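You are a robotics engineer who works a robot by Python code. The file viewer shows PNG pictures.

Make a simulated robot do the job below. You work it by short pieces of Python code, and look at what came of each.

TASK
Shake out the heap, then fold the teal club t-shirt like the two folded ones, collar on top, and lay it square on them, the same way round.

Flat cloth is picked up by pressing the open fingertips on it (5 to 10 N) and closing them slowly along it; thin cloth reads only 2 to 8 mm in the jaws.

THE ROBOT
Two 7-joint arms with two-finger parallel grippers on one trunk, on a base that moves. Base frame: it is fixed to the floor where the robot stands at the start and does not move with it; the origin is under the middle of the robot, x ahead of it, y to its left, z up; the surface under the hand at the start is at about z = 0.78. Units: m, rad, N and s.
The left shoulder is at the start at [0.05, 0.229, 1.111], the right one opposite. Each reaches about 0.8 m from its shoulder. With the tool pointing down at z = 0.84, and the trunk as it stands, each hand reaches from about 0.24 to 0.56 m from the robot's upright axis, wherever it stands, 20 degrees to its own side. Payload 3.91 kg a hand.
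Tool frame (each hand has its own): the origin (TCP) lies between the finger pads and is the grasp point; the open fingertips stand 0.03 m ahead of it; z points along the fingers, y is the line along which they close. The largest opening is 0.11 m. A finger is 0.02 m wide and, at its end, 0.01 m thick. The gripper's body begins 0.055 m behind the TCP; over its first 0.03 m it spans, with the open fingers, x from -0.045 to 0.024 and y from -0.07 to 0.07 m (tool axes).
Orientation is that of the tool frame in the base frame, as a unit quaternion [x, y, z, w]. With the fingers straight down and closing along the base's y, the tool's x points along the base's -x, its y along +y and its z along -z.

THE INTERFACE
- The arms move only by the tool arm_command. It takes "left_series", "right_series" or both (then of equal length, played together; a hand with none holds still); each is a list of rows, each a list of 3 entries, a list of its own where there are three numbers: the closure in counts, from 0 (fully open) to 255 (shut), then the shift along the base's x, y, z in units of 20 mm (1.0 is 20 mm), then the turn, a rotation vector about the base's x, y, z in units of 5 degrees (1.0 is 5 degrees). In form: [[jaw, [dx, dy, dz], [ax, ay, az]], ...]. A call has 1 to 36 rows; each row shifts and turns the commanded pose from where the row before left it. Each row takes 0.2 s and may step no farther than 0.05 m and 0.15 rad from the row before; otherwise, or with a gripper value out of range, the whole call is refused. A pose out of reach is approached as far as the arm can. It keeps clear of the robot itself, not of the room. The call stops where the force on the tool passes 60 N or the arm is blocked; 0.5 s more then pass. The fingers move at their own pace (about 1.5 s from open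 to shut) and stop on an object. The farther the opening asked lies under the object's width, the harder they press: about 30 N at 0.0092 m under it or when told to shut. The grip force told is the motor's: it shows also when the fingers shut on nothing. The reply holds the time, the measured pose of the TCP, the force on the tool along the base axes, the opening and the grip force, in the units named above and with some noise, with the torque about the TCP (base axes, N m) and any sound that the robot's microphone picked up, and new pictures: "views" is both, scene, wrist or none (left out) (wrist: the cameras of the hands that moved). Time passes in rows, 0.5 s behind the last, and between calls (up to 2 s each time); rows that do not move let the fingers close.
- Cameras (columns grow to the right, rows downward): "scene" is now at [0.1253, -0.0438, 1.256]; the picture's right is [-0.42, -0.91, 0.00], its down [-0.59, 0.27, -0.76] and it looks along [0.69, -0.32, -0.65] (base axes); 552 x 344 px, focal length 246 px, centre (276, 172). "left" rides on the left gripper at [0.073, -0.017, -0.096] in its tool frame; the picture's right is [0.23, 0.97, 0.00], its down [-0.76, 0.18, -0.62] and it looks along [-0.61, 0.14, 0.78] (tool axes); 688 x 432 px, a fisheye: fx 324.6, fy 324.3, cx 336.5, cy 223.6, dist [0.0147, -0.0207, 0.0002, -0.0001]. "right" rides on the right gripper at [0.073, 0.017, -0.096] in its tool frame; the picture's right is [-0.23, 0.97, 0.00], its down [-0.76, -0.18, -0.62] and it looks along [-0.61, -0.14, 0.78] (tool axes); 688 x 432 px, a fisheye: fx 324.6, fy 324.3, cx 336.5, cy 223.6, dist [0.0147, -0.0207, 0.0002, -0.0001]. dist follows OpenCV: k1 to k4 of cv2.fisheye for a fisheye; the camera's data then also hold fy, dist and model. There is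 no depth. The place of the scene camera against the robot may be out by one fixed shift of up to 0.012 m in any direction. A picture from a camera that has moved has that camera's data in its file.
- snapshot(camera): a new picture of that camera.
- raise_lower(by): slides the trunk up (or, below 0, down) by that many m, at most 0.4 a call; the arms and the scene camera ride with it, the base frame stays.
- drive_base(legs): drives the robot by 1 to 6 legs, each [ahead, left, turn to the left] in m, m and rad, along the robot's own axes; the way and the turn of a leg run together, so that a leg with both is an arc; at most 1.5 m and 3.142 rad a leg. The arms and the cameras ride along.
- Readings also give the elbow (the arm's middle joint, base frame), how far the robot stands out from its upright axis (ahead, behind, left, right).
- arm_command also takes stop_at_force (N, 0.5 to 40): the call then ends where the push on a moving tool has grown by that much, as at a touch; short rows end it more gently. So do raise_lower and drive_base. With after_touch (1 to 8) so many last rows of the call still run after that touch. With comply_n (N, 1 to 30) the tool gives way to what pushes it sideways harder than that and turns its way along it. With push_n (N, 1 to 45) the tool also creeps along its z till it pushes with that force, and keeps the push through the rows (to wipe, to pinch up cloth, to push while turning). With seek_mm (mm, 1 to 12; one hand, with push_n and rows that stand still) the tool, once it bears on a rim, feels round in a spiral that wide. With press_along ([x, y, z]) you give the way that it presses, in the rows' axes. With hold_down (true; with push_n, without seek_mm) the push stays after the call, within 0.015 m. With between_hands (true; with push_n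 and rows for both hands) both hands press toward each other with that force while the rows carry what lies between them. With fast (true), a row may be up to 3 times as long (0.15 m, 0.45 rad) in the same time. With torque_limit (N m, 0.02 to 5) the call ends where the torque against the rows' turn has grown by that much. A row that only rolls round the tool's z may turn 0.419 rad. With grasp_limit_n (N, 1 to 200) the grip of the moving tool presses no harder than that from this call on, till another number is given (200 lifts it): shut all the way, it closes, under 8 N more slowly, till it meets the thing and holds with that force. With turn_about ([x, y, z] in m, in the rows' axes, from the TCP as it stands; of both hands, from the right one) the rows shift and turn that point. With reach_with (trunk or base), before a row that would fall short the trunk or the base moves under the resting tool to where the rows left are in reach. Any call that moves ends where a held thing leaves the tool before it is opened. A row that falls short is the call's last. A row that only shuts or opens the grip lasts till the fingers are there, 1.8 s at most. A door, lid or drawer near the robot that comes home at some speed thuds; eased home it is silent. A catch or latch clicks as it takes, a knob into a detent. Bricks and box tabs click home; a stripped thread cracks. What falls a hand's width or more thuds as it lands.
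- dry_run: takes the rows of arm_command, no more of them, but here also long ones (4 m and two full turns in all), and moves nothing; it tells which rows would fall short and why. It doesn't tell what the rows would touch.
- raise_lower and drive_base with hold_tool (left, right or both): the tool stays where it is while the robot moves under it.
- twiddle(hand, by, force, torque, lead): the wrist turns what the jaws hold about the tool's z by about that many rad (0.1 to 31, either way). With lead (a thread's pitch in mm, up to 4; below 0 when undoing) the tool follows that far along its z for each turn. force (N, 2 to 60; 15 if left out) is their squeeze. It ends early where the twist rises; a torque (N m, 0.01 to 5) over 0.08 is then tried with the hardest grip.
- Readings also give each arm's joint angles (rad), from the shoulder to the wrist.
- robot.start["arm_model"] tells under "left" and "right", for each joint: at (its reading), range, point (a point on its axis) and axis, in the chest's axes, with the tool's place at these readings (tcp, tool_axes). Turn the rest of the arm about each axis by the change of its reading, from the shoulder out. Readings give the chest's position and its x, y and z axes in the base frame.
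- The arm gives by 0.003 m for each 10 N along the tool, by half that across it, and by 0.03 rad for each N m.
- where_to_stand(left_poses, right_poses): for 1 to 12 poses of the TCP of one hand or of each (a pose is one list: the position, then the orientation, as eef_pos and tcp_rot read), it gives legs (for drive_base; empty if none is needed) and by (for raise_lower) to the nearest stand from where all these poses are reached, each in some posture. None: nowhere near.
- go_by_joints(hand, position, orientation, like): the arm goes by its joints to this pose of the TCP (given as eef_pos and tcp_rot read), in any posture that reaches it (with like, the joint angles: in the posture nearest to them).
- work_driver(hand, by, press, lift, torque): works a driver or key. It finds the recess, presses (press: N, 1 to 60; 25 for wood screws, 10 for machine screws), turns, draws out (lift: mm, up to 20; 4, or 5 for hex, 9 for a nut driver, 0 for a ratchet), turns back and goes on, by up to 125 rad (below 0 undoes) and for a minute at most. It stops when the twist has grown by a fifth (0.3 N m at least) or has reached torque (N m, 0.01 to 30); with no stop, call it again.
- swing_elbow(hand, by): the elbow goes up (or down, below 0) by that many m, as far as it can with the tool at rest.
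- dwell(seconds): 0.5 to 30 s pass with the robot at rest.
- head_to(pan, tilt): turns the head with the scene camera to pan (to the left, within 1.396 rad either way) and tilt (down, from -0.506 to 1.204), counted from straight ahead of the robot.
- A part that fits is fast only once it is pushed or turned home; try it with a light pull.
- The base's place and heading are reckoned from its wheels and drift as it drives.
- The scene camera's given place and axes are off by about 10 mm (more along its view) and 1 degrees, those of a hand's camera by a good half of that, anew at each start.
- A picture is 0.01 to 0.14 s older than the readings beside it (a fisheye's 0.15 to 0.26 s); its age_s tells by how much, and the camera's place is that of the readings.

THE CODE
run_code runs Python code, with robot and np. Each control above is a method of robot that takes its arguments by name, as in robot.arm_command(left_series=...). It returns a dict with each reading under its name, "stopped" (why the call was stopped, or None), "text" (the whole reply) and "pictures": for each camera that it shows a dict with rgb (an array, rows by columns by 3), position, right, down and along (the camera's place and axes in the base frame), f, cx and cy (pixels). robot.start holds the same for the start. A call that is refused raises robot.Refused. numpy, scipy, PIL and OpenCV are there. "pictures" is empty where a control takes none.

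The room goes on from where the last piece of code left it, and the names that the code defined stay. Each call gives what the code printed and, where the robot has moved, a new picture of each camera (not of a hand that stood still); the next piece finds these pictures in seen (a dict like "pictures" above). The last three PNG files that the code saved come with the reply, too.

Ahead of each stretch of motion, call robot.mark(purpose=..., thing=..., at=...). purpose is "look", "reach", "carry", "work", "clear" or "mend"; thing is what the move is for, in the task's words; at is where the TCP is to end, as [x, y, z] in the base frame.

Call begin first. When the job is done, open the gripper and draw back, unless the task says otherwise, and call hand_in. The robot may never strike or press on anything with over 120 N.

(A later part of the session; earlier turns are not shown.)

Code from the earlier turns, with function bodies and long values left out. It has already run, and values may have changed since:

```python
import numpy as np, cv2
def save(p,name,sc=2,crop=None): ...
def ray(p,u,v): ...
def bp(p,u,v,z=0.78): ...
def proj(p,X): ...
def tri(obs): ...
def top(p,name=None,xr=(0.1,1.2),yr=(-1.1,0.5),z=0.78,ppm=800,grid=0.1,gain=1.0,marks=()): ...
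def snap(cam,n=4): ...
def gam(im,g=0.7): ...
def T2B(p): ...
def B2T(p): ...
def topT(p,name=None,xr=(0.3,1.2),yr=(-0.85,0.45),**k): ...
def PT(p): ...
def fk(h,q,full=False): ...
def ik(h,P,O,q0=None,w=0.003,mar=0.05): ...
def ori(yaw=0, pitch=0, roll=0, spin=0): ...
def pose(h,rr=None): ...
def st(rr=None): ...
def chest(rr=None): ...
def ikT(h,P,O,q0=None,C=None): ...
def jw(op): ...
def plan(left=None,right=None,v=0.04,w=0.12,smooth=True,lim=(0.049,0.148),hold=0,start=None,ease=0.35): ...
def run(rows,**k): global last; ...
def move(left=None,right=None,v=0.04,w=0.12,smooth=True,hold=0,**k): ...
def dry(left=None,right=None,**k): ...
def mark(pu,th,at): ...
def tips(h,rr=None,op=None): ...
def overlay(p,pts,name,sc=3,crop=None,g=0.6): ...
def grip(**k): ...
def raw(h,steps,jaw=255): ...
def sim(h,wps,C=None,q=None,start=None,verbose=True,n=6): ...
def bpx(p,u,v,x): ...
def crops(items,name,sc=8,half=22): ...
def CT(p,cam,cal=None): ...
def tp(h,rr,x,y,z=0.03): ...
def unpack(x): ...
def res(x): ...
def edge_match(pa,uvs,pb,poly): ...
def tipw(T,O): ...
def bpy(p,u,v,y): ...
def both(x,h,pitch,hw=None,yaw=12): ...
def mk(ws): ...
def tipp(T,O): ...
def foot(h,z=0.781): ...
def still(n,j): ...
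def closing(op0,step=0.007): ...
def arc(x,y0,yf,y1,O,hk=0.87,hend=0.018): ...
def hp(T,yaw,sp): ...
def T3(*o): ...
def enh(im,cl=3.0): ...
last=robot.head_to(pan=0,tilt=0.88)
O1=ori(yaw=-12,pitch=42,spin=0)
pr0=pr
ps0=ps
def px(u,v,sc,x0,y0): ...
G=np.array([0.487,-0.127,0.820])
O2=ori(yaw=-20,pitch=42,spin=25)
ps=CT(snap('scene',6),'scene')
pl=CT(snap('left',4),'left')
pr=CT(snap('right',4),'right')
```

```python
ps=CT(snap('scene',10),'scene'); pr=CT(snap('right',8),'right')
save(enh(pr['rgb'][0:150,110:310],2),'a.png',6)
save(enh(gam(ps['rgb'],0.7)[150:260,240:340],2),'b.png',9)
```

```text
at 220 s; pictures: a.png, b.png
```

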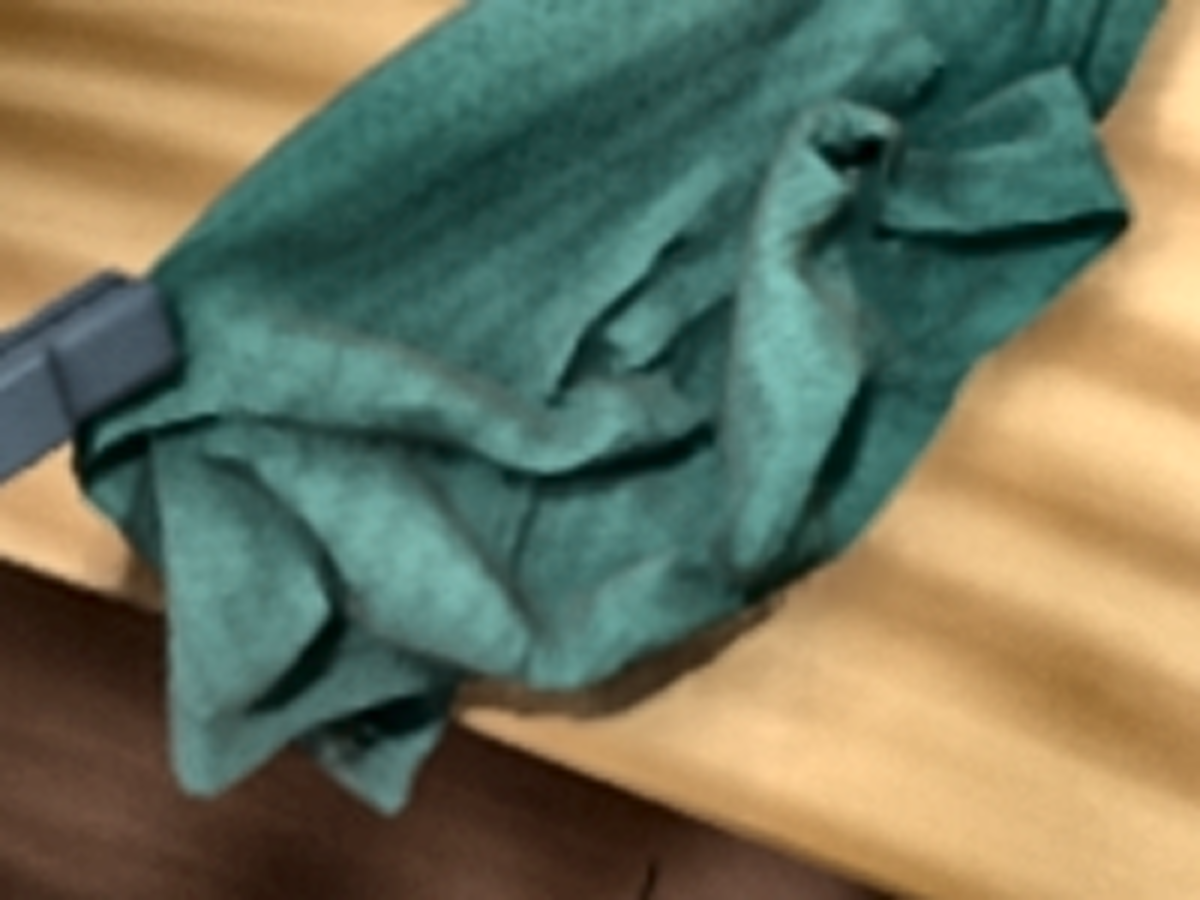

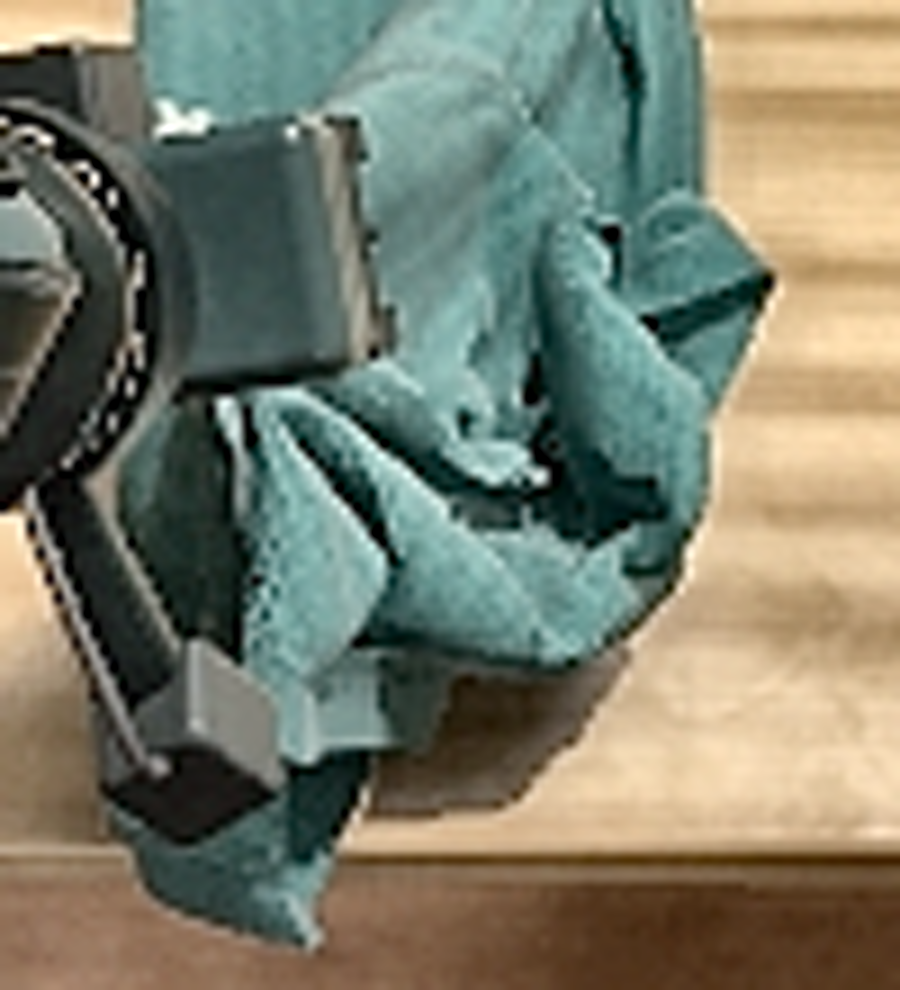

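```python
A=lambda u,v:(pr,*px(u,v,6,110,0)); B=lambda u,v:(ps,*px(u,v,9,240,150))
print('seam',T3(A(530,680),B(550,660)))
print('corner',T3(A(750,592),B(680,575)))
print('neck pt',T3(A(200,795),B(305,765)))
print('ridge top',T3(A(830,105),B(565,220)))
print('cuff tip',T3(A(1128,215),B(775,275)))
print('ridge mid',T3(A(862,385),B(700,400)))
print('left cuff',T3(A(715,430),B(545,482)))
```

```text
seam (array([ 0.4453, -0.1148,  0.8343]), array([0.0005, 0.0005]))
corner (array([ 0.4798, -0.1529,  0.8156]), array([0.0003, 0.0003]))
neck pt (array([ 0.4005, -0.055 ,  0.8697]), array([0., 0.]))
ridge top (array([ 0.5933, -0.1294,  0.8252]), array([0.0001, 0.0001]))
cuff tip (array([ 0.5943, -0.1965,  0.7954]), array([0.0009, 0.0009]))
ridge mid (array([ 0.5328, -0.163 ,  0.8205]), array([0.0007, 0.0007]))
left cuff (array([ 0.5146, -0.1217,  0.8032]), array([0.0022, 0.0022]))
at 220 s; pictures: none, as the robot has not moved
```

```python
print('left sleeve edge',T3(A(545,470),B(480,482)))
OR=ori(yaw=45,pitch=55,spin=-90)
E=np.array([0.463,-0.135,0.825]); d=OR[:,2]
wr=[(tipp([0.44,-0.24,0.96],ori(yaw=42,pitch=40,spin=-120)),ori(yaw=42,pitch=40,spin=-120),jw(0.034)),(tipp(E-0.03*d,OR),OR)]
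dry(right=wr); sim('right',[w[:2] for w in wr]);
for h,(P,O) in(('left',pose('left')),('right',wr[-1][:2])):
    print(h,'cam',(P+O@[0.073,0.017*(1 if h=='right' else -1),-0.096]).round(3),'body',[(P+O@[x,y,-0.06]).round(3).tolist() for x in(-0.045,0.024) for y in(-0.07,0.07)])
```

```text
left sleeve edge (array([ 0.4937, -0.1006,  0.8376]), array([0.0015, 0.0015]))
16 rows
every row is in reach
right [ 0.43 -0.25  0.98] [ 1.14  1.43 -1.46  2.46 -2.15  0.77 -0.59] err 0.0 0.0
right [ 0.43 -0.17  0.86] [ 0.11  0.96 -0.86  2.2  -2.81  0.54 -1.16] err 0.0 0.0
left cam [ 0.373 -0.04   0.974] body [[0.487, -0.079, 1.034], [0.488, 0.056, 0.995], [0.433, -0.09, 0.992], [0.435, 0.044, 0.953]]
right cam [ 0.328 -0.167  0.928] body [[0.397, -0.265, 0.836], [0.454, -0.208, 0.951], [0.348, -0.216, 0.836], [0.405, -0.159, 0.951]]
at 220 s; pictures: scene
```

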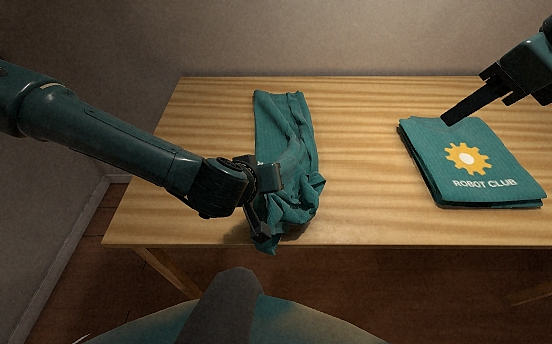

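```python
OR=ori(yaw=52,pitch=52,spin=-90); d=OR[:,2]
wr=[(tipp([0.44,-0.24,0.96],ori(yaw=45,pitch=38,spin=-120)),ori(yaw=45,pitch=38,spin=-120),jw(0.034)),(tipp(E-0.025*d,OR),OR)]
mark('mend','right sleeve of the teal club t-shirt',tipp(E+0.02*d,OR))
move(right=wr,hold=1); st()
pr2=CT(snap('right',4),'right'); pl=CT(snap('left',4),'left')
overlay(pr2,np.array([E,E+0.02*d,[0.4453,-0.1148,0.8343],[0.4798,-0.1529,0.8156]]),'a.png',2,None,0.8)
```

```text
t 224.3 stopped None chest [ 0.062 -0.049  1.204]
left [ 0.4904 -0.0328  0.9424] z [ 0.63 -0.23 -0.74] y [ 0.01  0.96 -0.28] F [-0.2 -0.1 -0.5] open 0.0031 grip 29.8 q [ 1.67  0.36 -2.11  2.12 -2.58  1.14 -0.89] elb [0.41 0.27 1.22]
right [ 0.4364 -0.1701  0.8597] z [ 0.48  0.62 -0.62] y [0.38 0.49 0.79] F [-0.2  0.3 -0.5] open 0.0343 grip 0.1 q [ 0.73  1.08 -1.5   2.15 -2.82  0.42 -0.91] elb [ 0.22 -0.54  1.08]
at 224 s; pictures: scene, right, a.png
```

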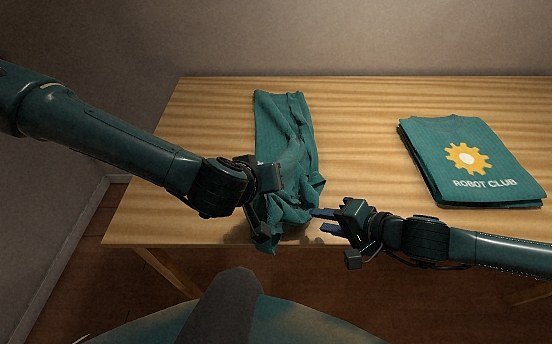

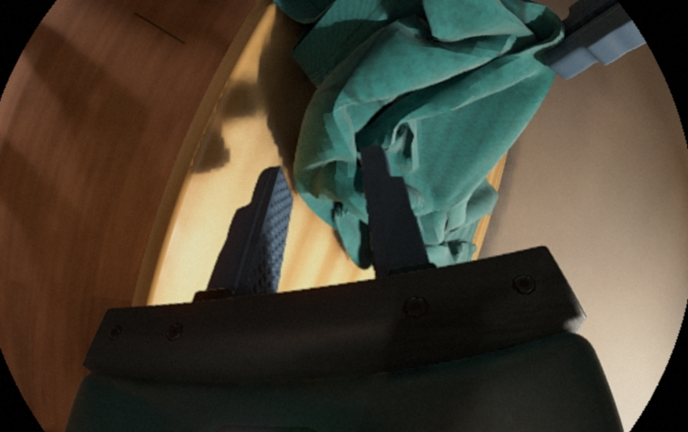

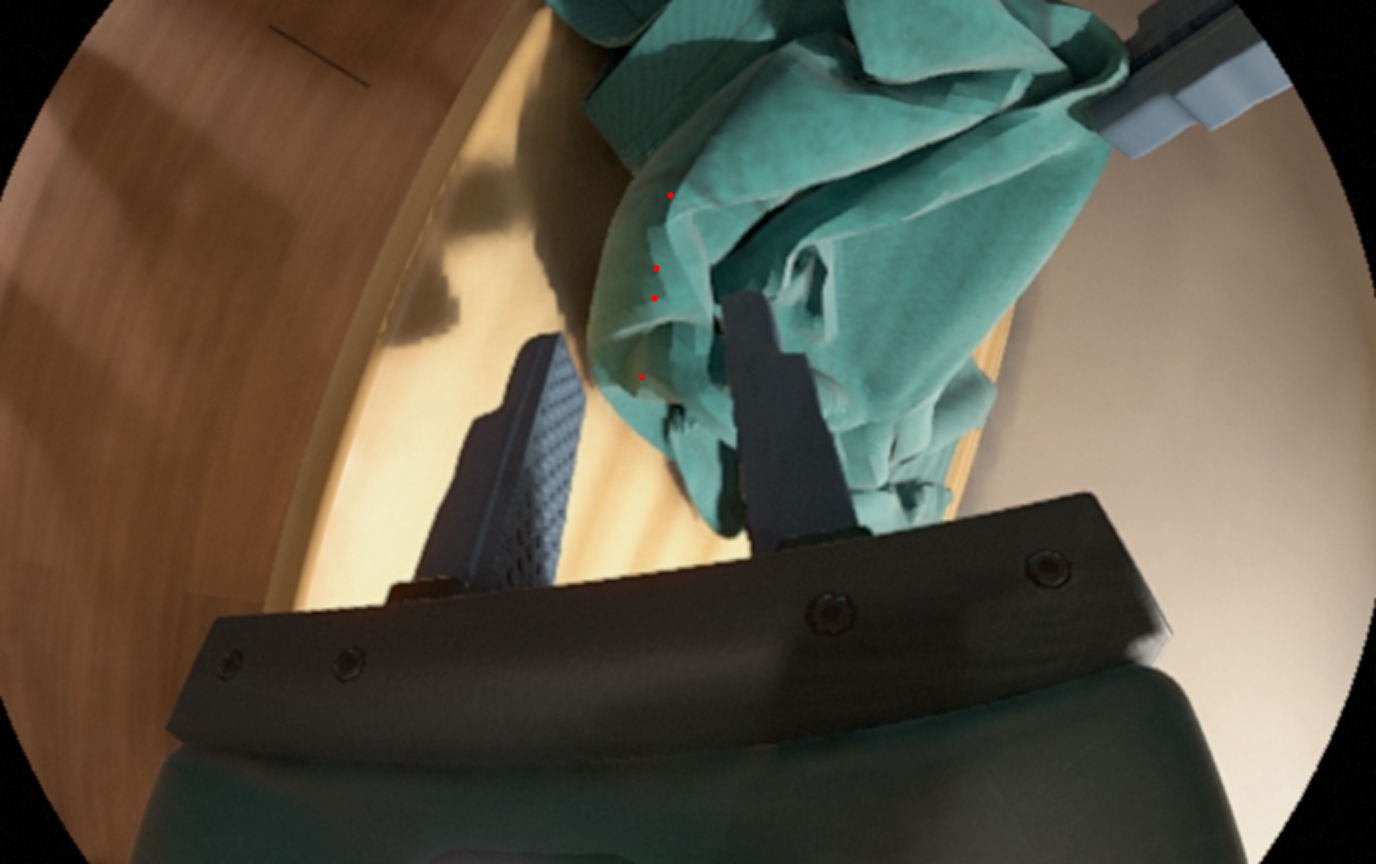

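```python
G=E+0.022*d+np.array([0,0,-0.003])
move(right=[(tipp(G,OR),OR)],v=0.02); grip(right=255); st()
pr2=CT(snap('right',4),'right'); save(gam(pr2['rgb'],0.8),'a.png',2)
```

```text
t 230.6 stopped None chest [ 0.062 -0.049  1.204]
left [ 0.4904 -0.0329  0.9423] z [ 0.63 -0.23 -0.74] y [ 0.01  0.96 -0.28] F [-0.4 -0.1 -0.7] open 0.0031 grip 30.2 q [ 1.67  0.36 -2.11  2.12 -2.58  1.14 -0.89] elb [0.41 0.27 1.22]
right [ 0.4598 -0.139   0.8266] z [ 0.49  0.62 -0.61] y [0.38 0.48 0.79] F [-0.2  0.4 -0.4] open 0.0029 grip 8.2 q [ 0.58  0.9  -1.33  1.99 -2.75  0.45 -1.07] elb [ 0.23 -0.51  1.03]
at 231 s; pictures: scene, right, a.png
```

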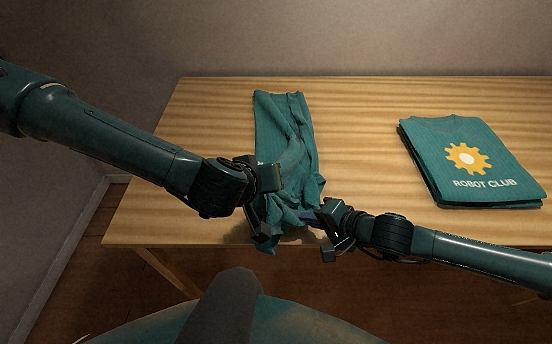

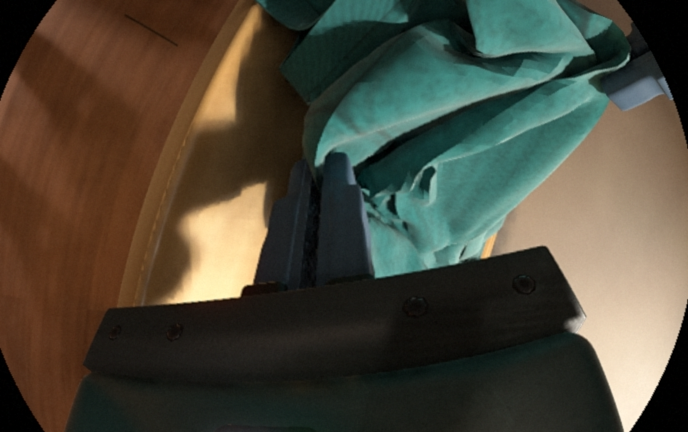

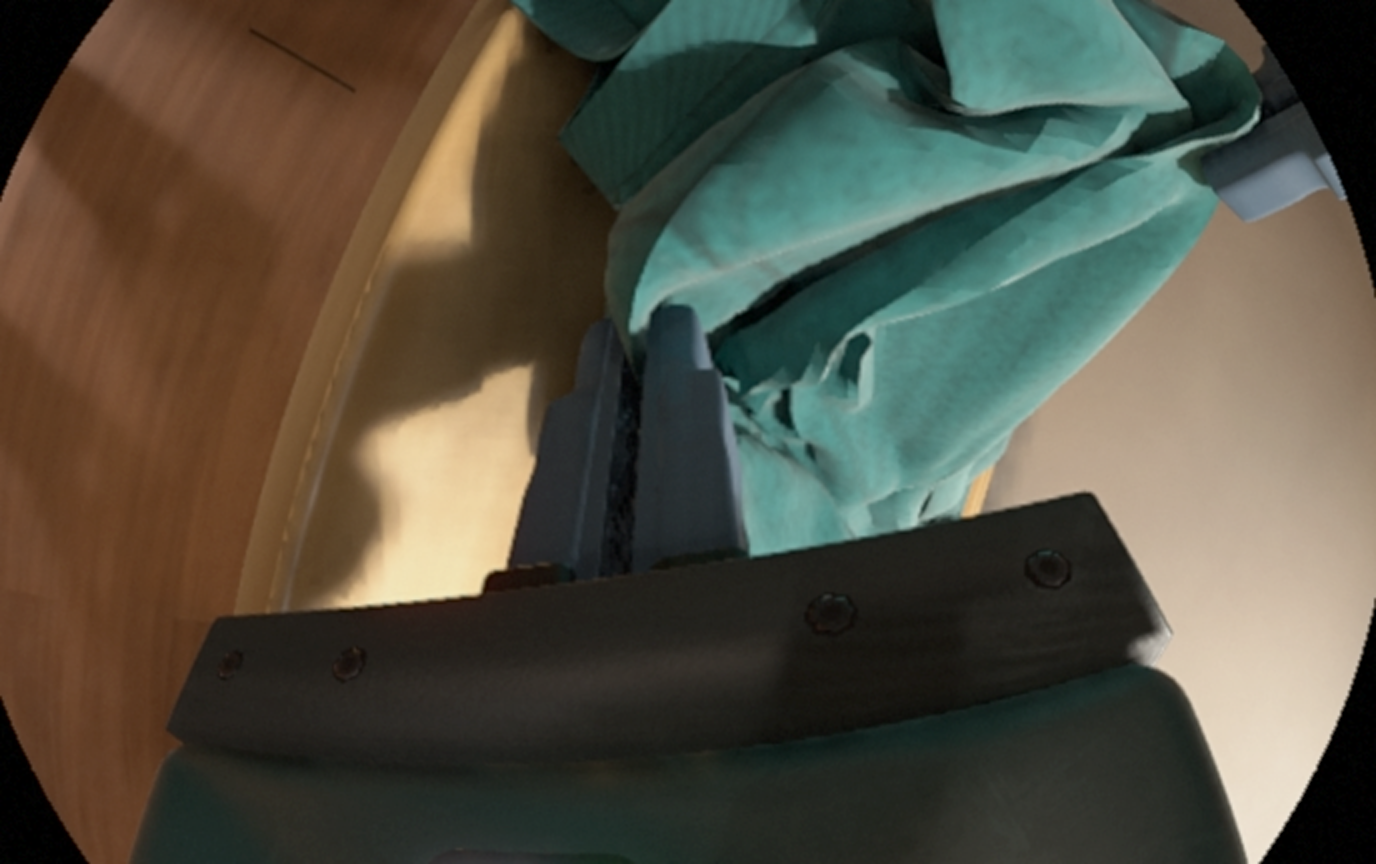

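```python
run({'right_series':still(2,255)},grasp_limit_n=30); st(); print(last['text'][-600:])
```

```text
t 231.1 stopped None chest [ 0.062 -0.049  1.204]
left [ 0.4904 -0.0329  0.9423] z [ 0.63 -0.23 -0.74] y [ 0.01  0.96 -0.28] F [-0.4 -0.3 -0.7] open 0.0031 grip 30.6 q [ 1.67  0.36 -2.11  2.12 -2.58  1.14 -0.89] elb [0.41 0.27 1.22]
right [ 0.4598 -0.139   0.8266] z [ 0.49  0.62 -0.61] y [0.38 0.48 0.79] F [ 0.   0.3 -0.4] open 0.0029 grip 8.5 q [ 0.58  0.9  -1.33  1.99 -2.75  0.45 -1.07] elb [ 0.23 -0.51  1.03]
t_ft_force: [0.1, 0.3, -0.4]
right_mean force: [0.04, 0.35, -0.35]
right_torque: [0.02, -0.06, -0.01]
right_opening: 0.0029
right_grip_force: 8.5
right_joint angles: [0.579, 0.902, -1.333, 1.993, -2.754, 0.452, -1.072]
right_elbow: [0.089, -0.551, 1.0331]
right joints allow a turn about the tool's z of: [4.538, -2.094]
trunk travel left (down, up): [-0.424, 0.079]
robot x, y, heading: [0.0487, -0.0607, -0.262]
stands out: [0.46, 0.3, 0.39, 0.53]
chest position: [0.0471, -0.0631, 1.2037]
chest axes: [[0.9657, -0.2598, -0.0001], [0.2598, 0.9657, 0.0], [0.0, 0.0, 1.0]]
head pan, tilt: [0.0, 0.88]
at 231 s; pictures: scene
```

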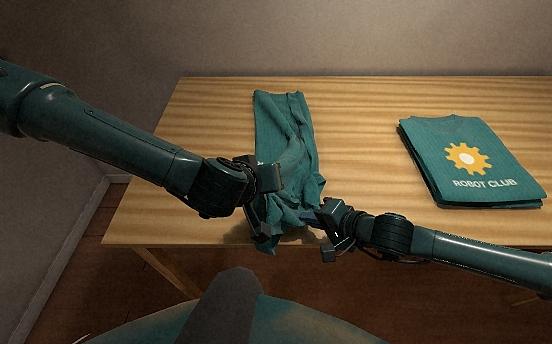

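```python
run({'right_series':[[jw(0.007),[0,0,0],[0,0,0]],[255,[0,0,0],[0,0,0]]]},grasp_limit_n=200); st(); print(last['text'][-200:])
pr2=CT(snap('right',4),'right'); save(gam(pr2['rgb'],0.8),'a.png',2)
```

```text
t 232.3 stopped None chest [ 0.062 -0.049  1.204]
left [ 0.4904 -0.0329  0.9423] z [ 0.63 -0.23 -0.74] y [ 0.01  0.96 -0.28] F [-0.5 -0.1 -0.7] open 0.0031 grip 29.8 q [ 1.67  0.36 -2.11  2.12 -2.58  1.14 -0.89] elb [0.41 0.27 1.22]
right [ 0.4599 -0.139   0.8266] z [ 0.49  0.62 -0.61] y [0.38 0.48 0.79] F [-0.1  0.3 -0.4] open 0.0024 grip 29.5 q [ 0.58  0.9  -1.33  1.99 -2.75  0.45 -1.07] elb [ 0.23 -0.51  1.03]
0607, -0.262]
stands out: [0.46, 0.3, 0.39, 0.53]
chest position: [0.0471, -0.0631, 1.2037]
chest axes: [[0.9657, -0.2598, -0.0001], [0.2598, 0.9657, 0.0], [0.0, 0.0, 1.0]]
head pan, tilt: [0.0, 0.88]
at 232 s; pictures: scene, a.png
```

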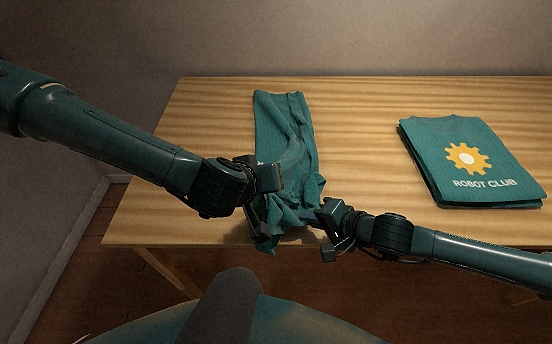

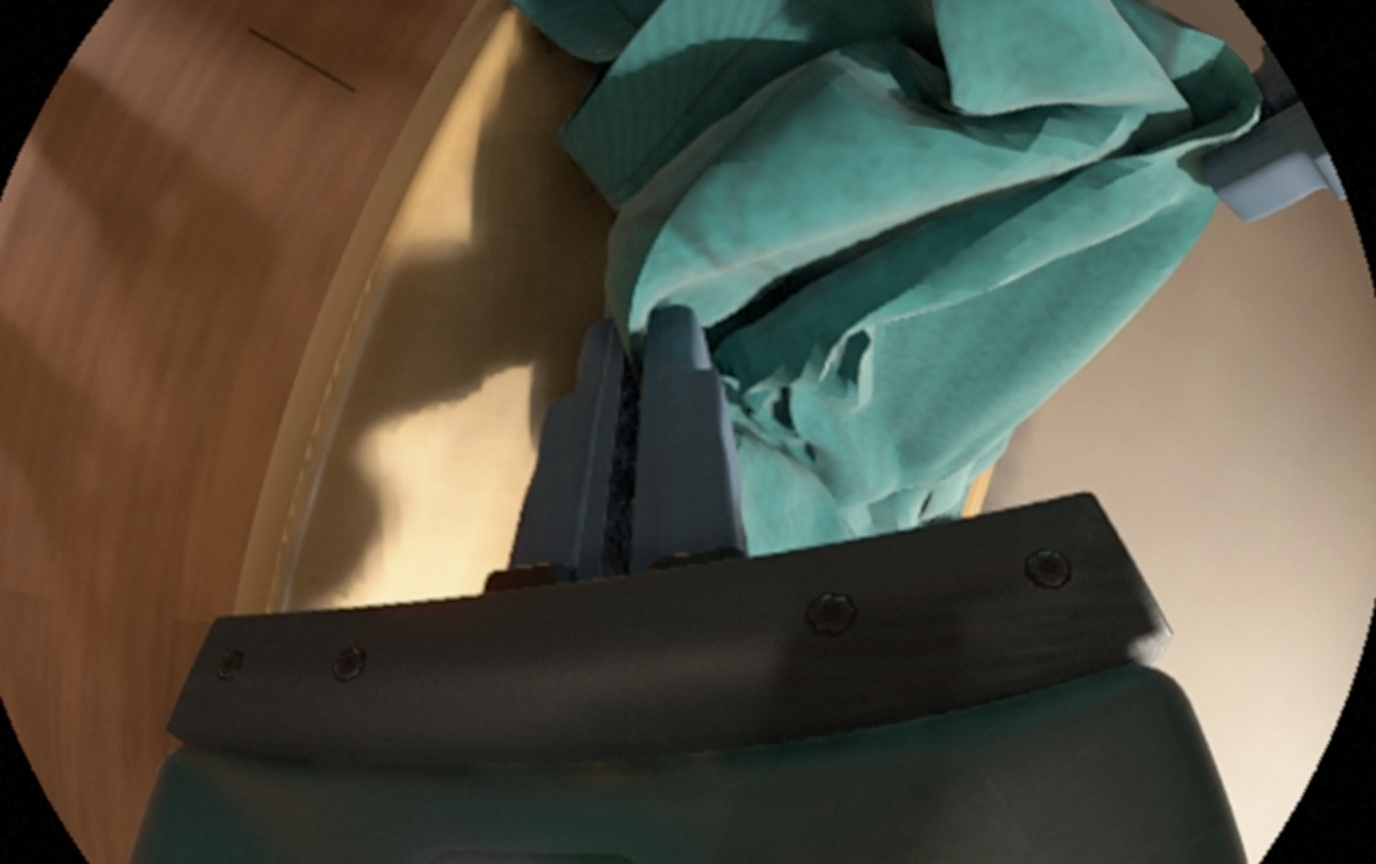

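```python
mark('mend','teal club t-shirt',tipp([0.478,-0.20,0.835],OR))
move(right=[(tipp([0.478,-0.20,0.835],OR),OR)],v=0.02,stop_at_force=14); st()
ps=CT(snap('scene',6),'scene'); pl=CT(snap('left',4),'left'); pr=CT(snap('right',4),'right')
save(gam(ps['rgb'],0.7),'a.png',4,(180,70,430,290)); save(gam(pl['rgb'][::-1,::-1],0.7),'b.png',2); save(gam(pr['rgb'],0.7),'c.png',2)
```

```text
t 236.5 stopped None chest [ 0.062 -0.049  1.204]
left [ 0.4903 -0.0328  0.9424] z [ 0.63 -0.23 -0.74] y [ 0.01  0.96 -0.28] F [-0.7 -0.3 -0.4] open 0.0031 grip 29.5 q [ 1.67  0.36 -2.11  2.12 -2.58  1.14 -0.89] elb [0.41 0.27 1.22]
right [ 0.4634 -0.2191  0.8538] z [ 0.48  0.62 -0.62] y [0.38 0.49 0.79] F [-0.1  0.4 -0.5] open 0.0024 grip 29.5 q [ 0.72  1.16 -1.43  2.04 -2.41  0.26 -1.32] elb [ 0.21 -0.55  1.1 ]
at 237 s; pictures: scene, right, a.png, b.png, c.png
```

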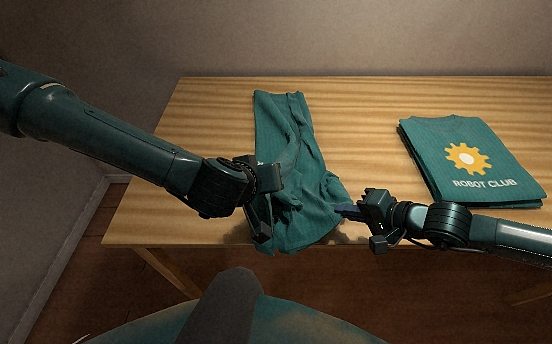

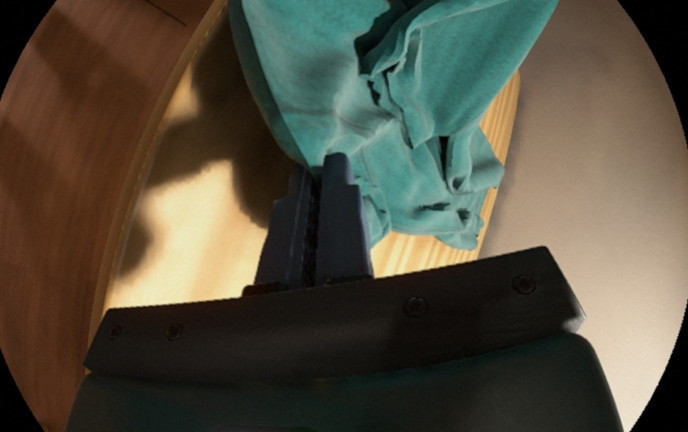

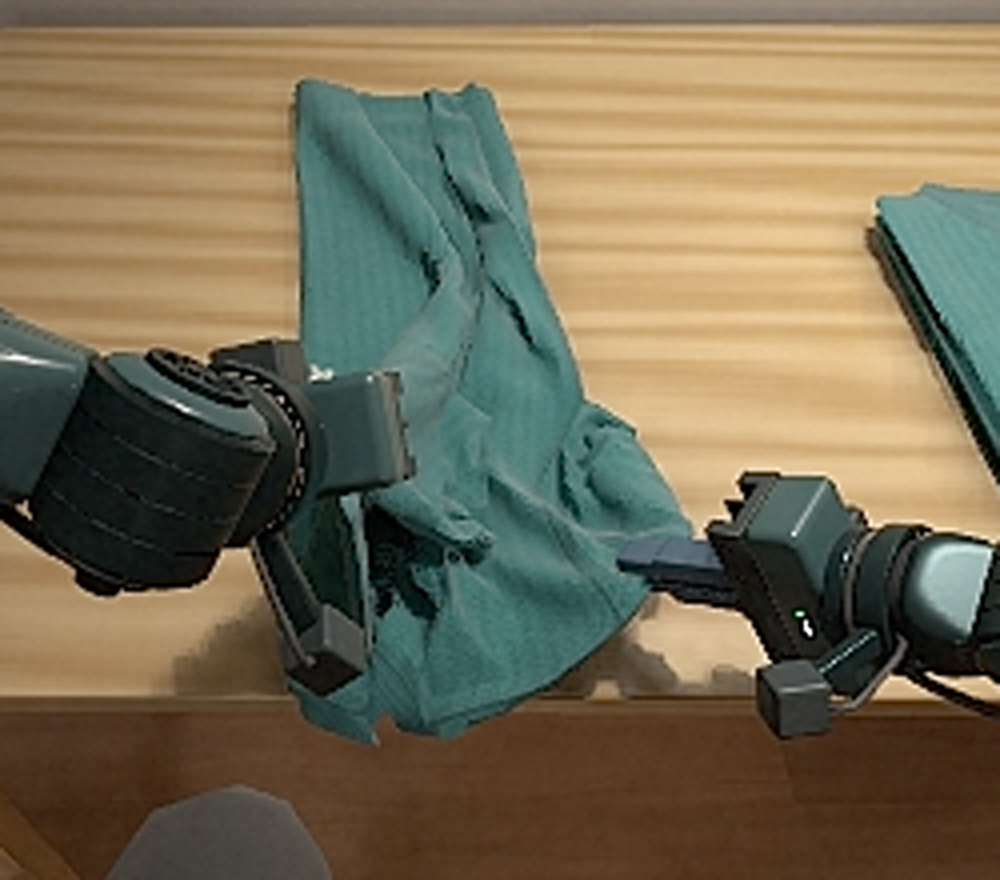

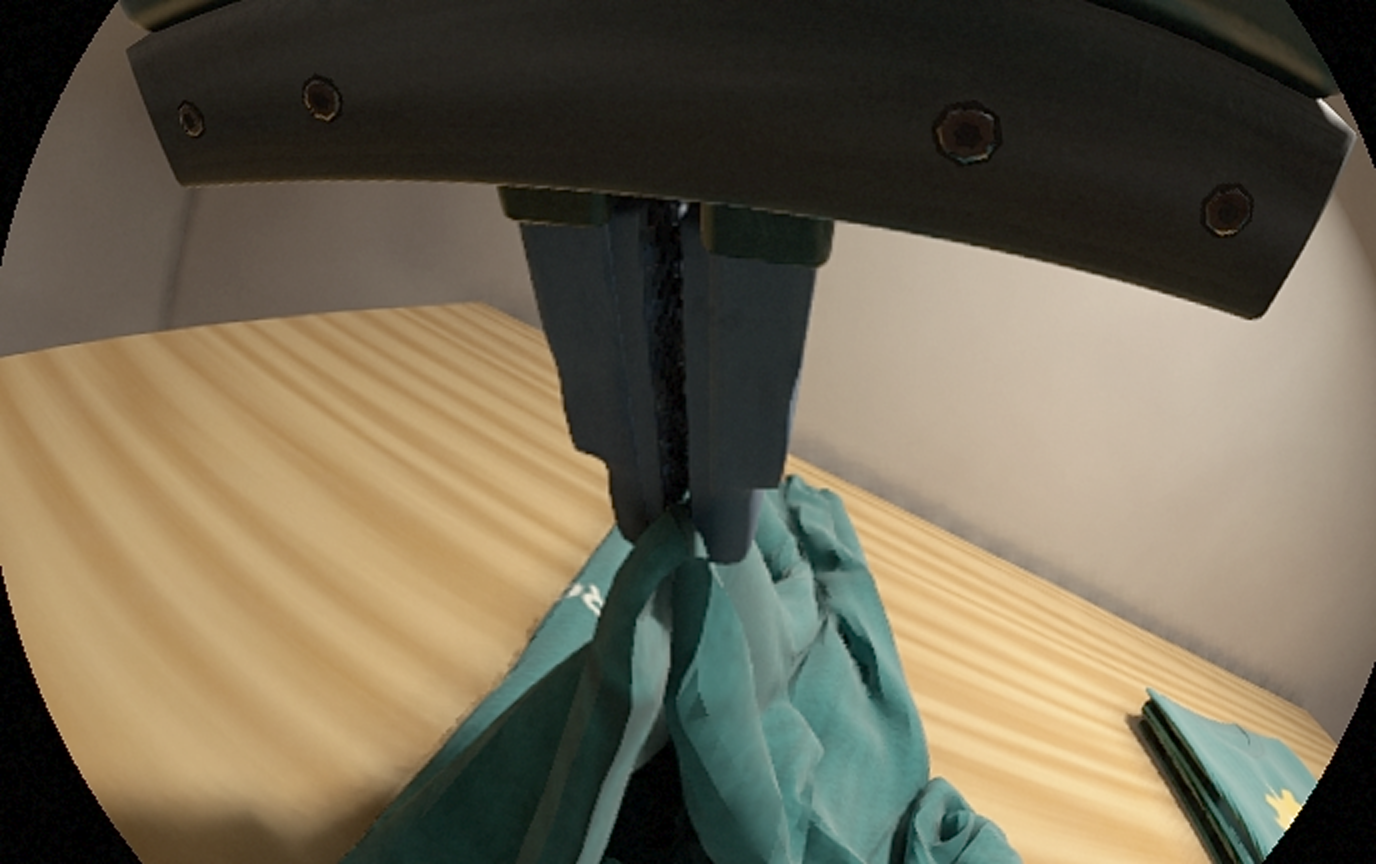

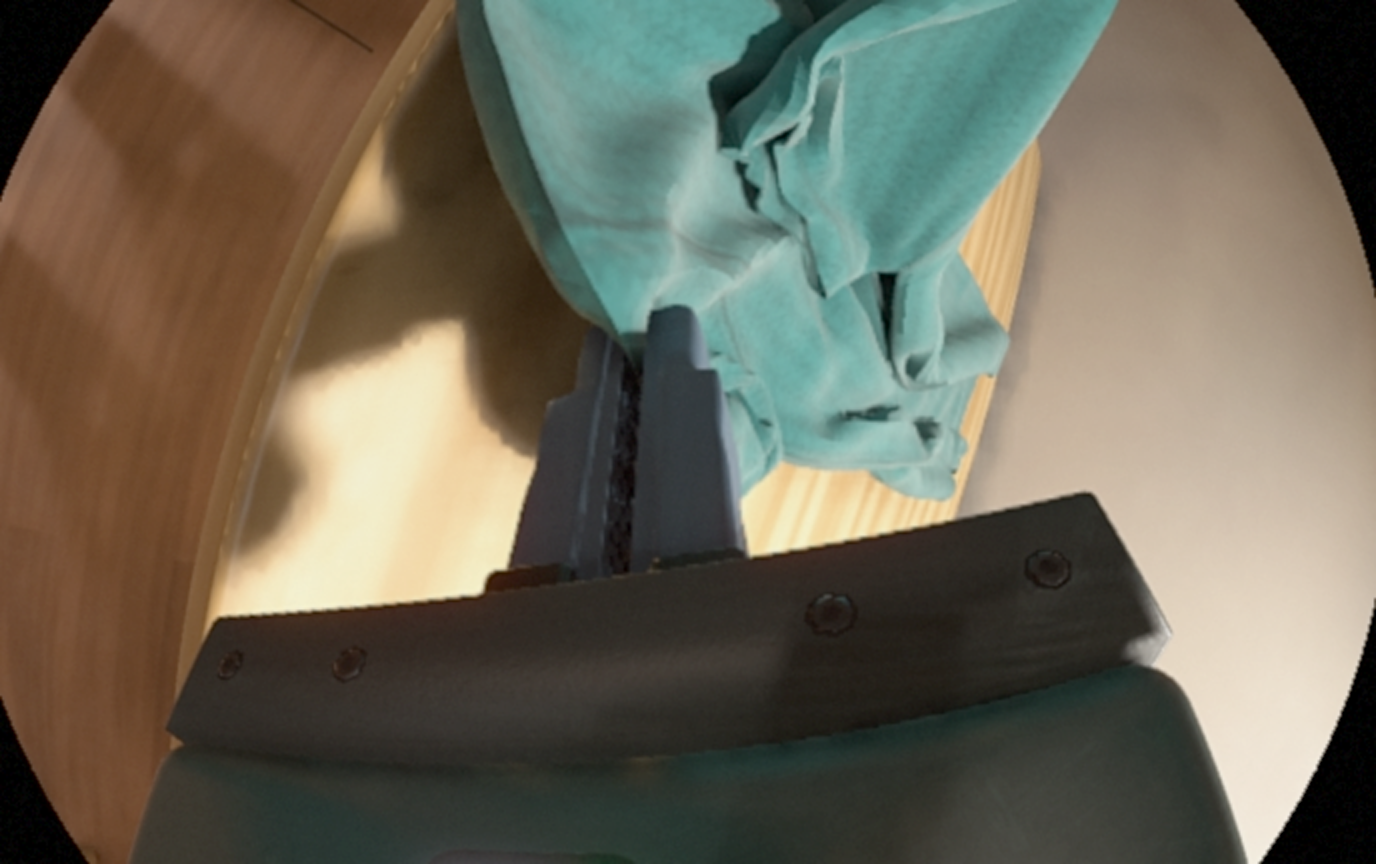

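```python
def L(T,pitch,spin,yaw=-12): O=ori(yaw=yaw,pitch=pitch,spin=spin); return tipw(T,O)
def Rr(T,pitch,yaw=12): O=ori(yaw=yaw,pitch=pitch,spin=-90); return tipw(T,O)
wl=[L([0.53,0.06,1.03],45,85,-18),L([0.57,0.145,1.20],55,145),L([0.62,0.17,1.41],70,180)]
wr=[Rr([0.51,-0.235,1.00],52,40),Rr([0.57,-0.255,1.20],58,22),Rr([0.62,-0.262,1.41],70)]
dry(wl,wr); sim('left',wl); sim('right',wr);
```

```text
24 rows
every row is in reach
left [0.52 0.06 1.04] [ 1.69  0.84 -1.8   2.29 -2.38  1.15 -0.29] err 0.0 0.0
left [0.55 0.15 1.21] [ 1.84  1.07 -1.45  2.2  -2.04  1.23  0.41] err 0.0 0.0
left [0.6  0.17 1.42] [ 2.04  0.9  -1.24  1.75 -1.91  1.25  0.71] err 0.0 0.0
right [ 0.5  -0.25  1.01] [ 0.98  1.32 -1.22  2.29 -2.16  0.63 -1.13] err 0.0 0.0
right [ 0.55 -0.26  1.21] [ 1.41  1.15 -0.98  2.19 -1.98  1.16 -0.88] err 0.0 0.0
right [ 0.6  -0.27  1.42] [ 1.82  0.82 -0.93  1.75 -2.04  1.41 -0.92] err 0.0 0.0
at 237 s; pictures: scene
```

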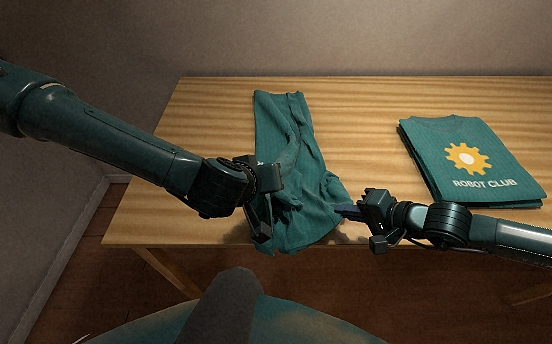

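```python
mark('mend','teal club t-shirt',[0.60,-0.048,1.49])
move(left=wl,right=wr); st()
if not last['stopped']:
    last=robot.raise_lower(by=0.072); last=robot.head_to(pan=0,tilt=0.3); st()
ps=CT(snap('scene',6),'scene'); save(gam(ps['rgb'],0.7),'a.png',2.5)
```

```text
t 241.8 stopped None chest [ 0.062 -0.049  1.204]
left [0.6012 0.1739 1.4169] z [ 0.92 -0.19 -0.34] y [-0.2  -0.98 -0.  ] F [-0.8 -0.  -0.9] open 0.0029 grip 29.7 q [ 2.04  0.9  -1.23  1.76 -1.92  1.25  0.71] elb [0.29 0.41 1.3 ]
right [ 0.6004 -0.2647  1.4168] z [ 0.92  0.19 -0.34] y [0.34 0.07 0.94] F [-0.1  0.6 -0.8] open 0.0024 grip 30.0 q [ 1.8   0.8  -0.89  1.76 -2.06  1.44 -0.93] elb [ 0.33 -0.49  1.27]
t 244.8 stopped None chest [ 0.062 -0.049  1.277]
left [0.6021 0.1738 1.4886] z [ 0.92 -0.19 -0.34] y [-0.2  -0.98 -0.  ] F [-1.3 -0.7 -1.1] open 0.0029 grip 30.3 q [ 2.03  0.9  -1.23  1.76 -1.93  1.25  0.71] elb [0.29 0.41 1.38]
right [ 0.6011 -0.2651  1.4878] z [ 0.92  0.19 -0.34] y [0.34 0.07 0.94] F [ 0.   0.7 -0.8] open 0.0024 grip 29.9 q [ 1.8   0.81 -0.9   1.76 -2.06  1.43 -0.92] elb [ 0.33 -0.49  1.34]
at 245 s; pictures: scene, right, left, a.png
```

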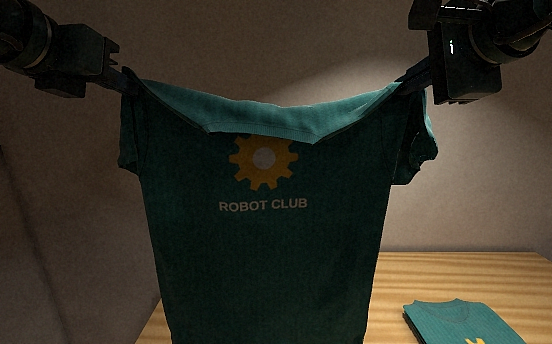

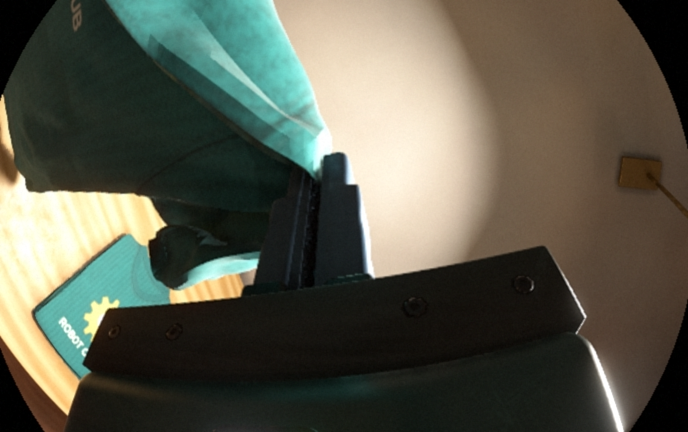

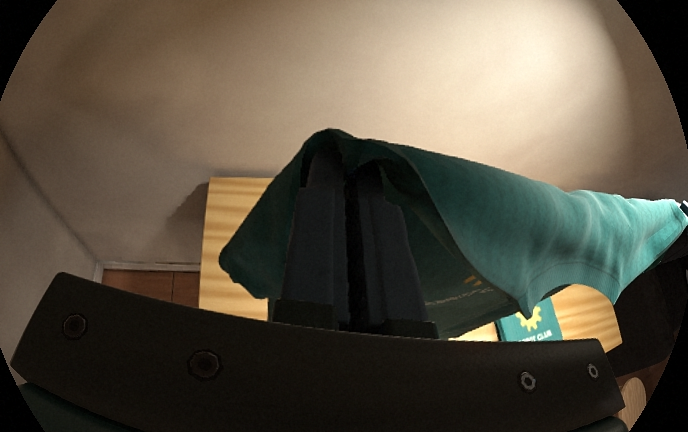

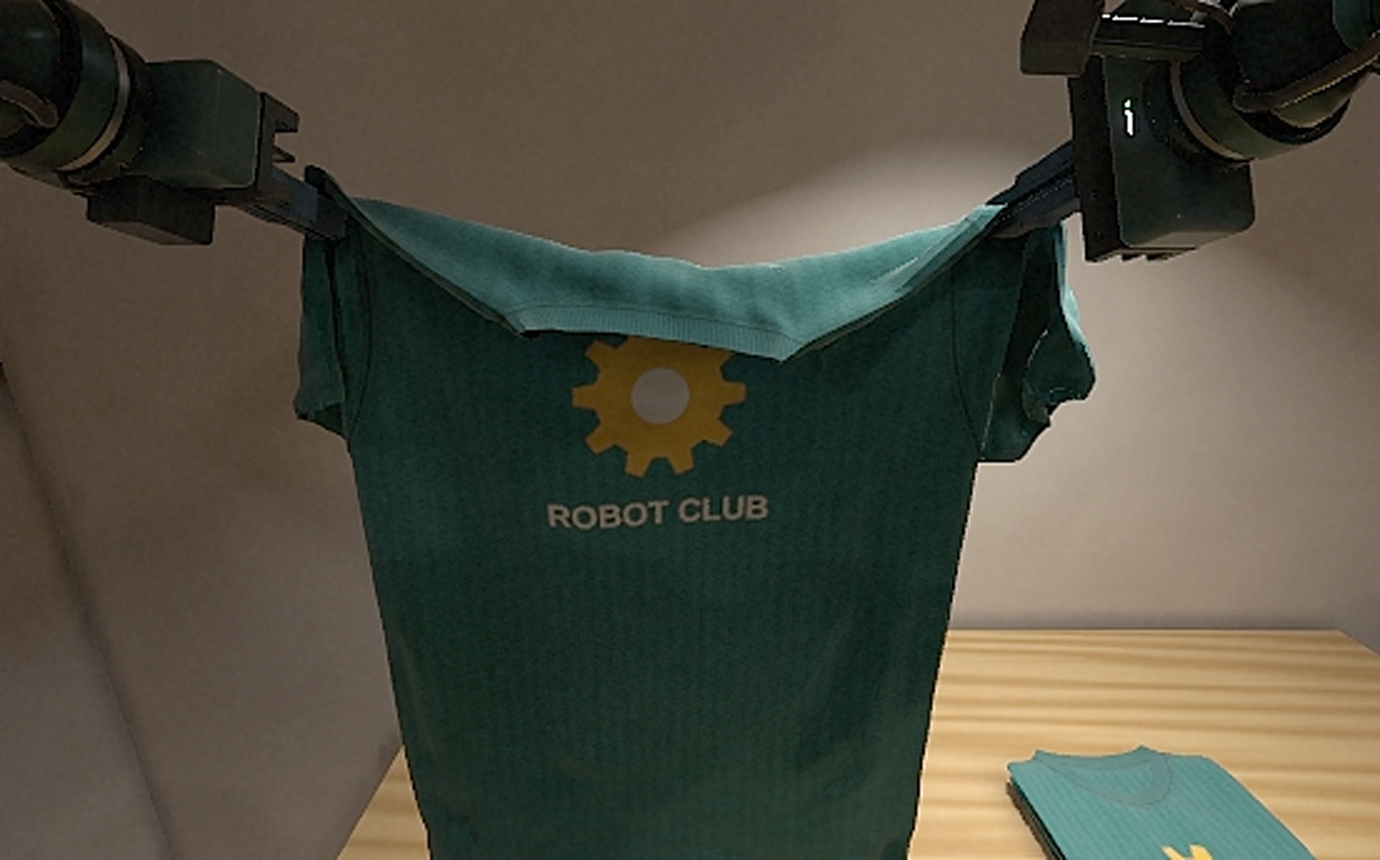

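```python
ps=CT(snap('scene',12),'scene'); pr=CT(snap('right',8),'right')
a=np.hstack([gam(ps['rgb'],0.45)[60:200,100:180],gam(ps['rgb'],0.45)[60:200,370:450]]); save(a,'a.png',7)
save(gam(pr['rgb'],0.45),'b.png',5,(110,150,320,310))
```

```text
at 245 s; pictures: a.png, b.png
```

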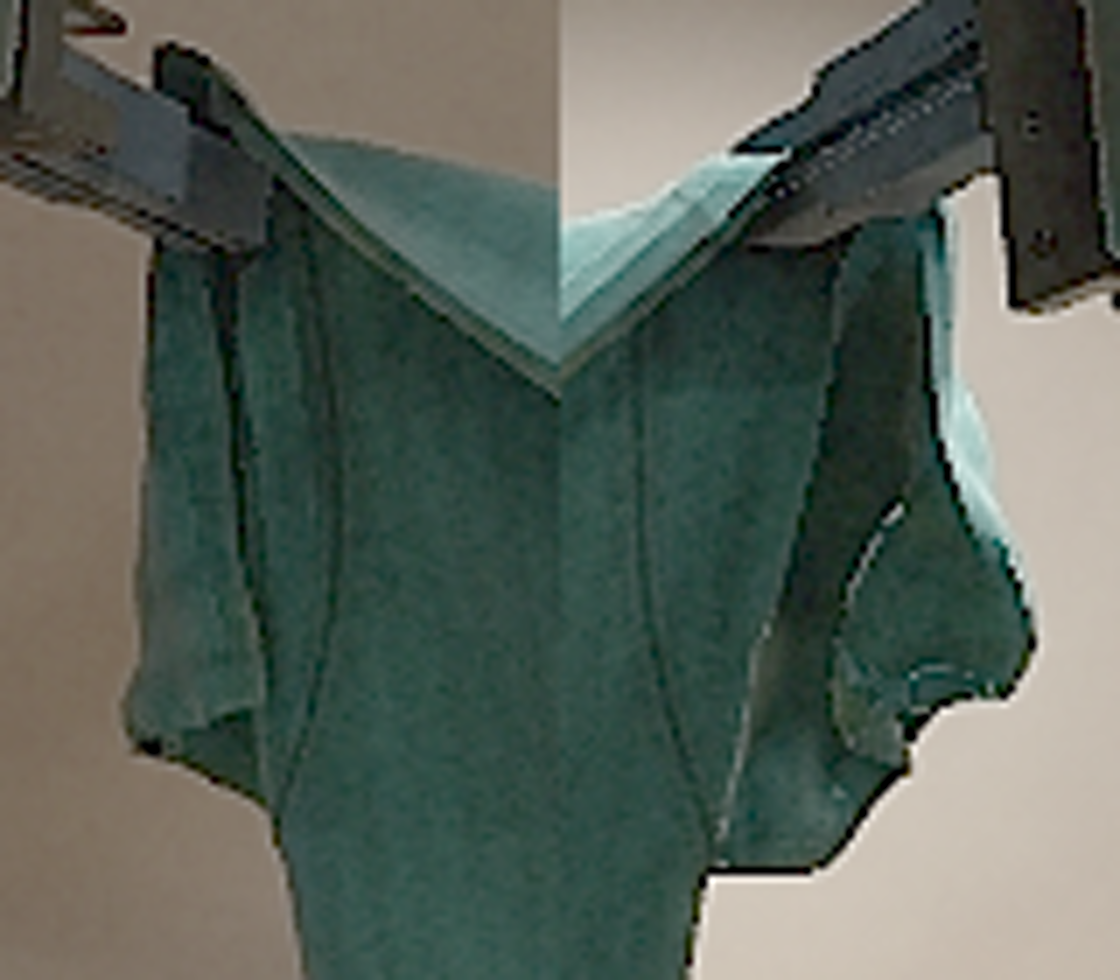

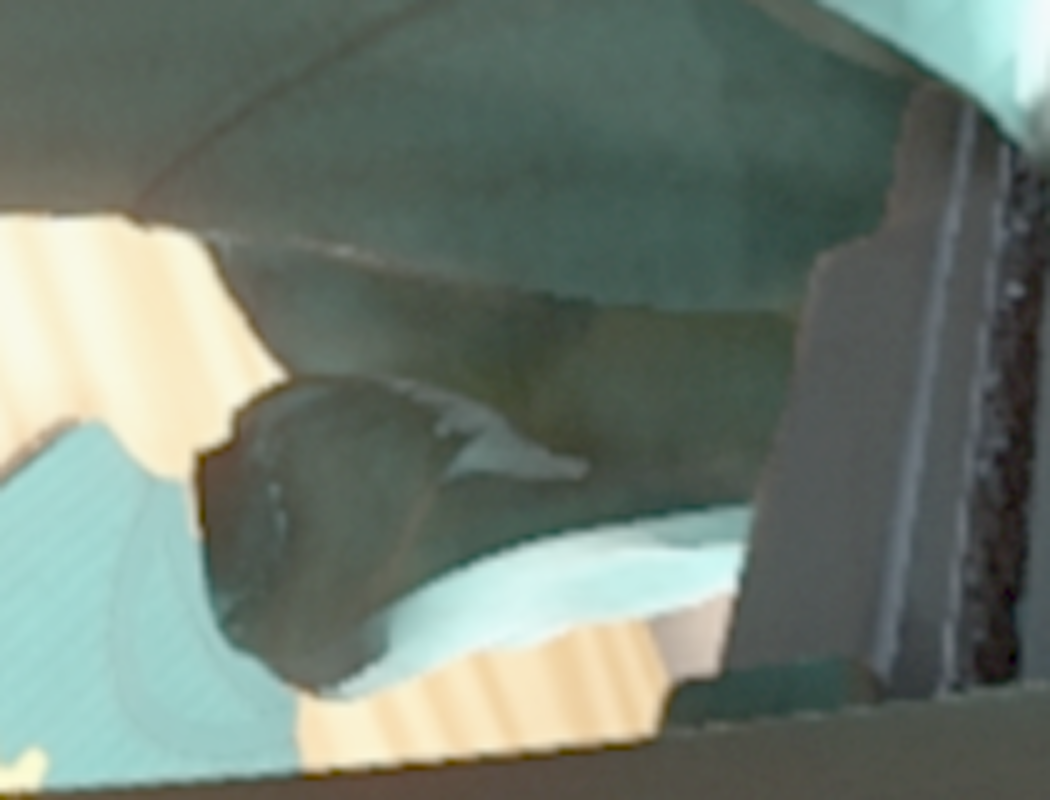

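```python
mark('work','teal club t-shirt (shake out)',[0.60,-0.048,1.49])
sh=[[0,0,0.12],[0,0,0],[0,0,-0.13],[0,0,0.13],[0,0,-0.13],[0,0,0.13],[0,0,0],[0,0,-0.12],[0,0,0],[0,0,0]]
sl=[np.array(s,float) for s in sh]; sr=[np.array(s,float) for s in sh]
sl[0][1]=0.006; sr[0][1]=-0.006
run({'left_series':raw('left',sl),'right_series':raw('right',sr)},fast=True); st()
ps=CT(snap('scene',8),'scene'); save(gam(ps['rgb'],0.55),'a.png',2.5)
```

```text
t 248.2 stopped None chest [ 0.062 -0.049  1.276]
left [0.6024 0.1797 1.4889] z [ 0.92 -0.19 -0.34] y [-0.21 -0.98 -0.  ] F [-0.7 -0.9 -1.1] open 0.0026 grip 30.3 q [ 2.04  0.91 -1.23  1.74 -1.91  1.25  0.69] elb [0.29 0.41 1.37]
right [ 0.6007 -0.2707  1.4878] z [ 0.92  0.2  -0.34] y [0.34 0.07 0.94] F [ 0.1  0.9 -0.8] open 0.0024 grip 29.8 q [ 1.8   0.82 -0.9   1.76 -2.04  1.42 -0.94] elb [ 0.33 -0.49  1.34]
at 249 s; pictures: scene, right, left, a.png
```

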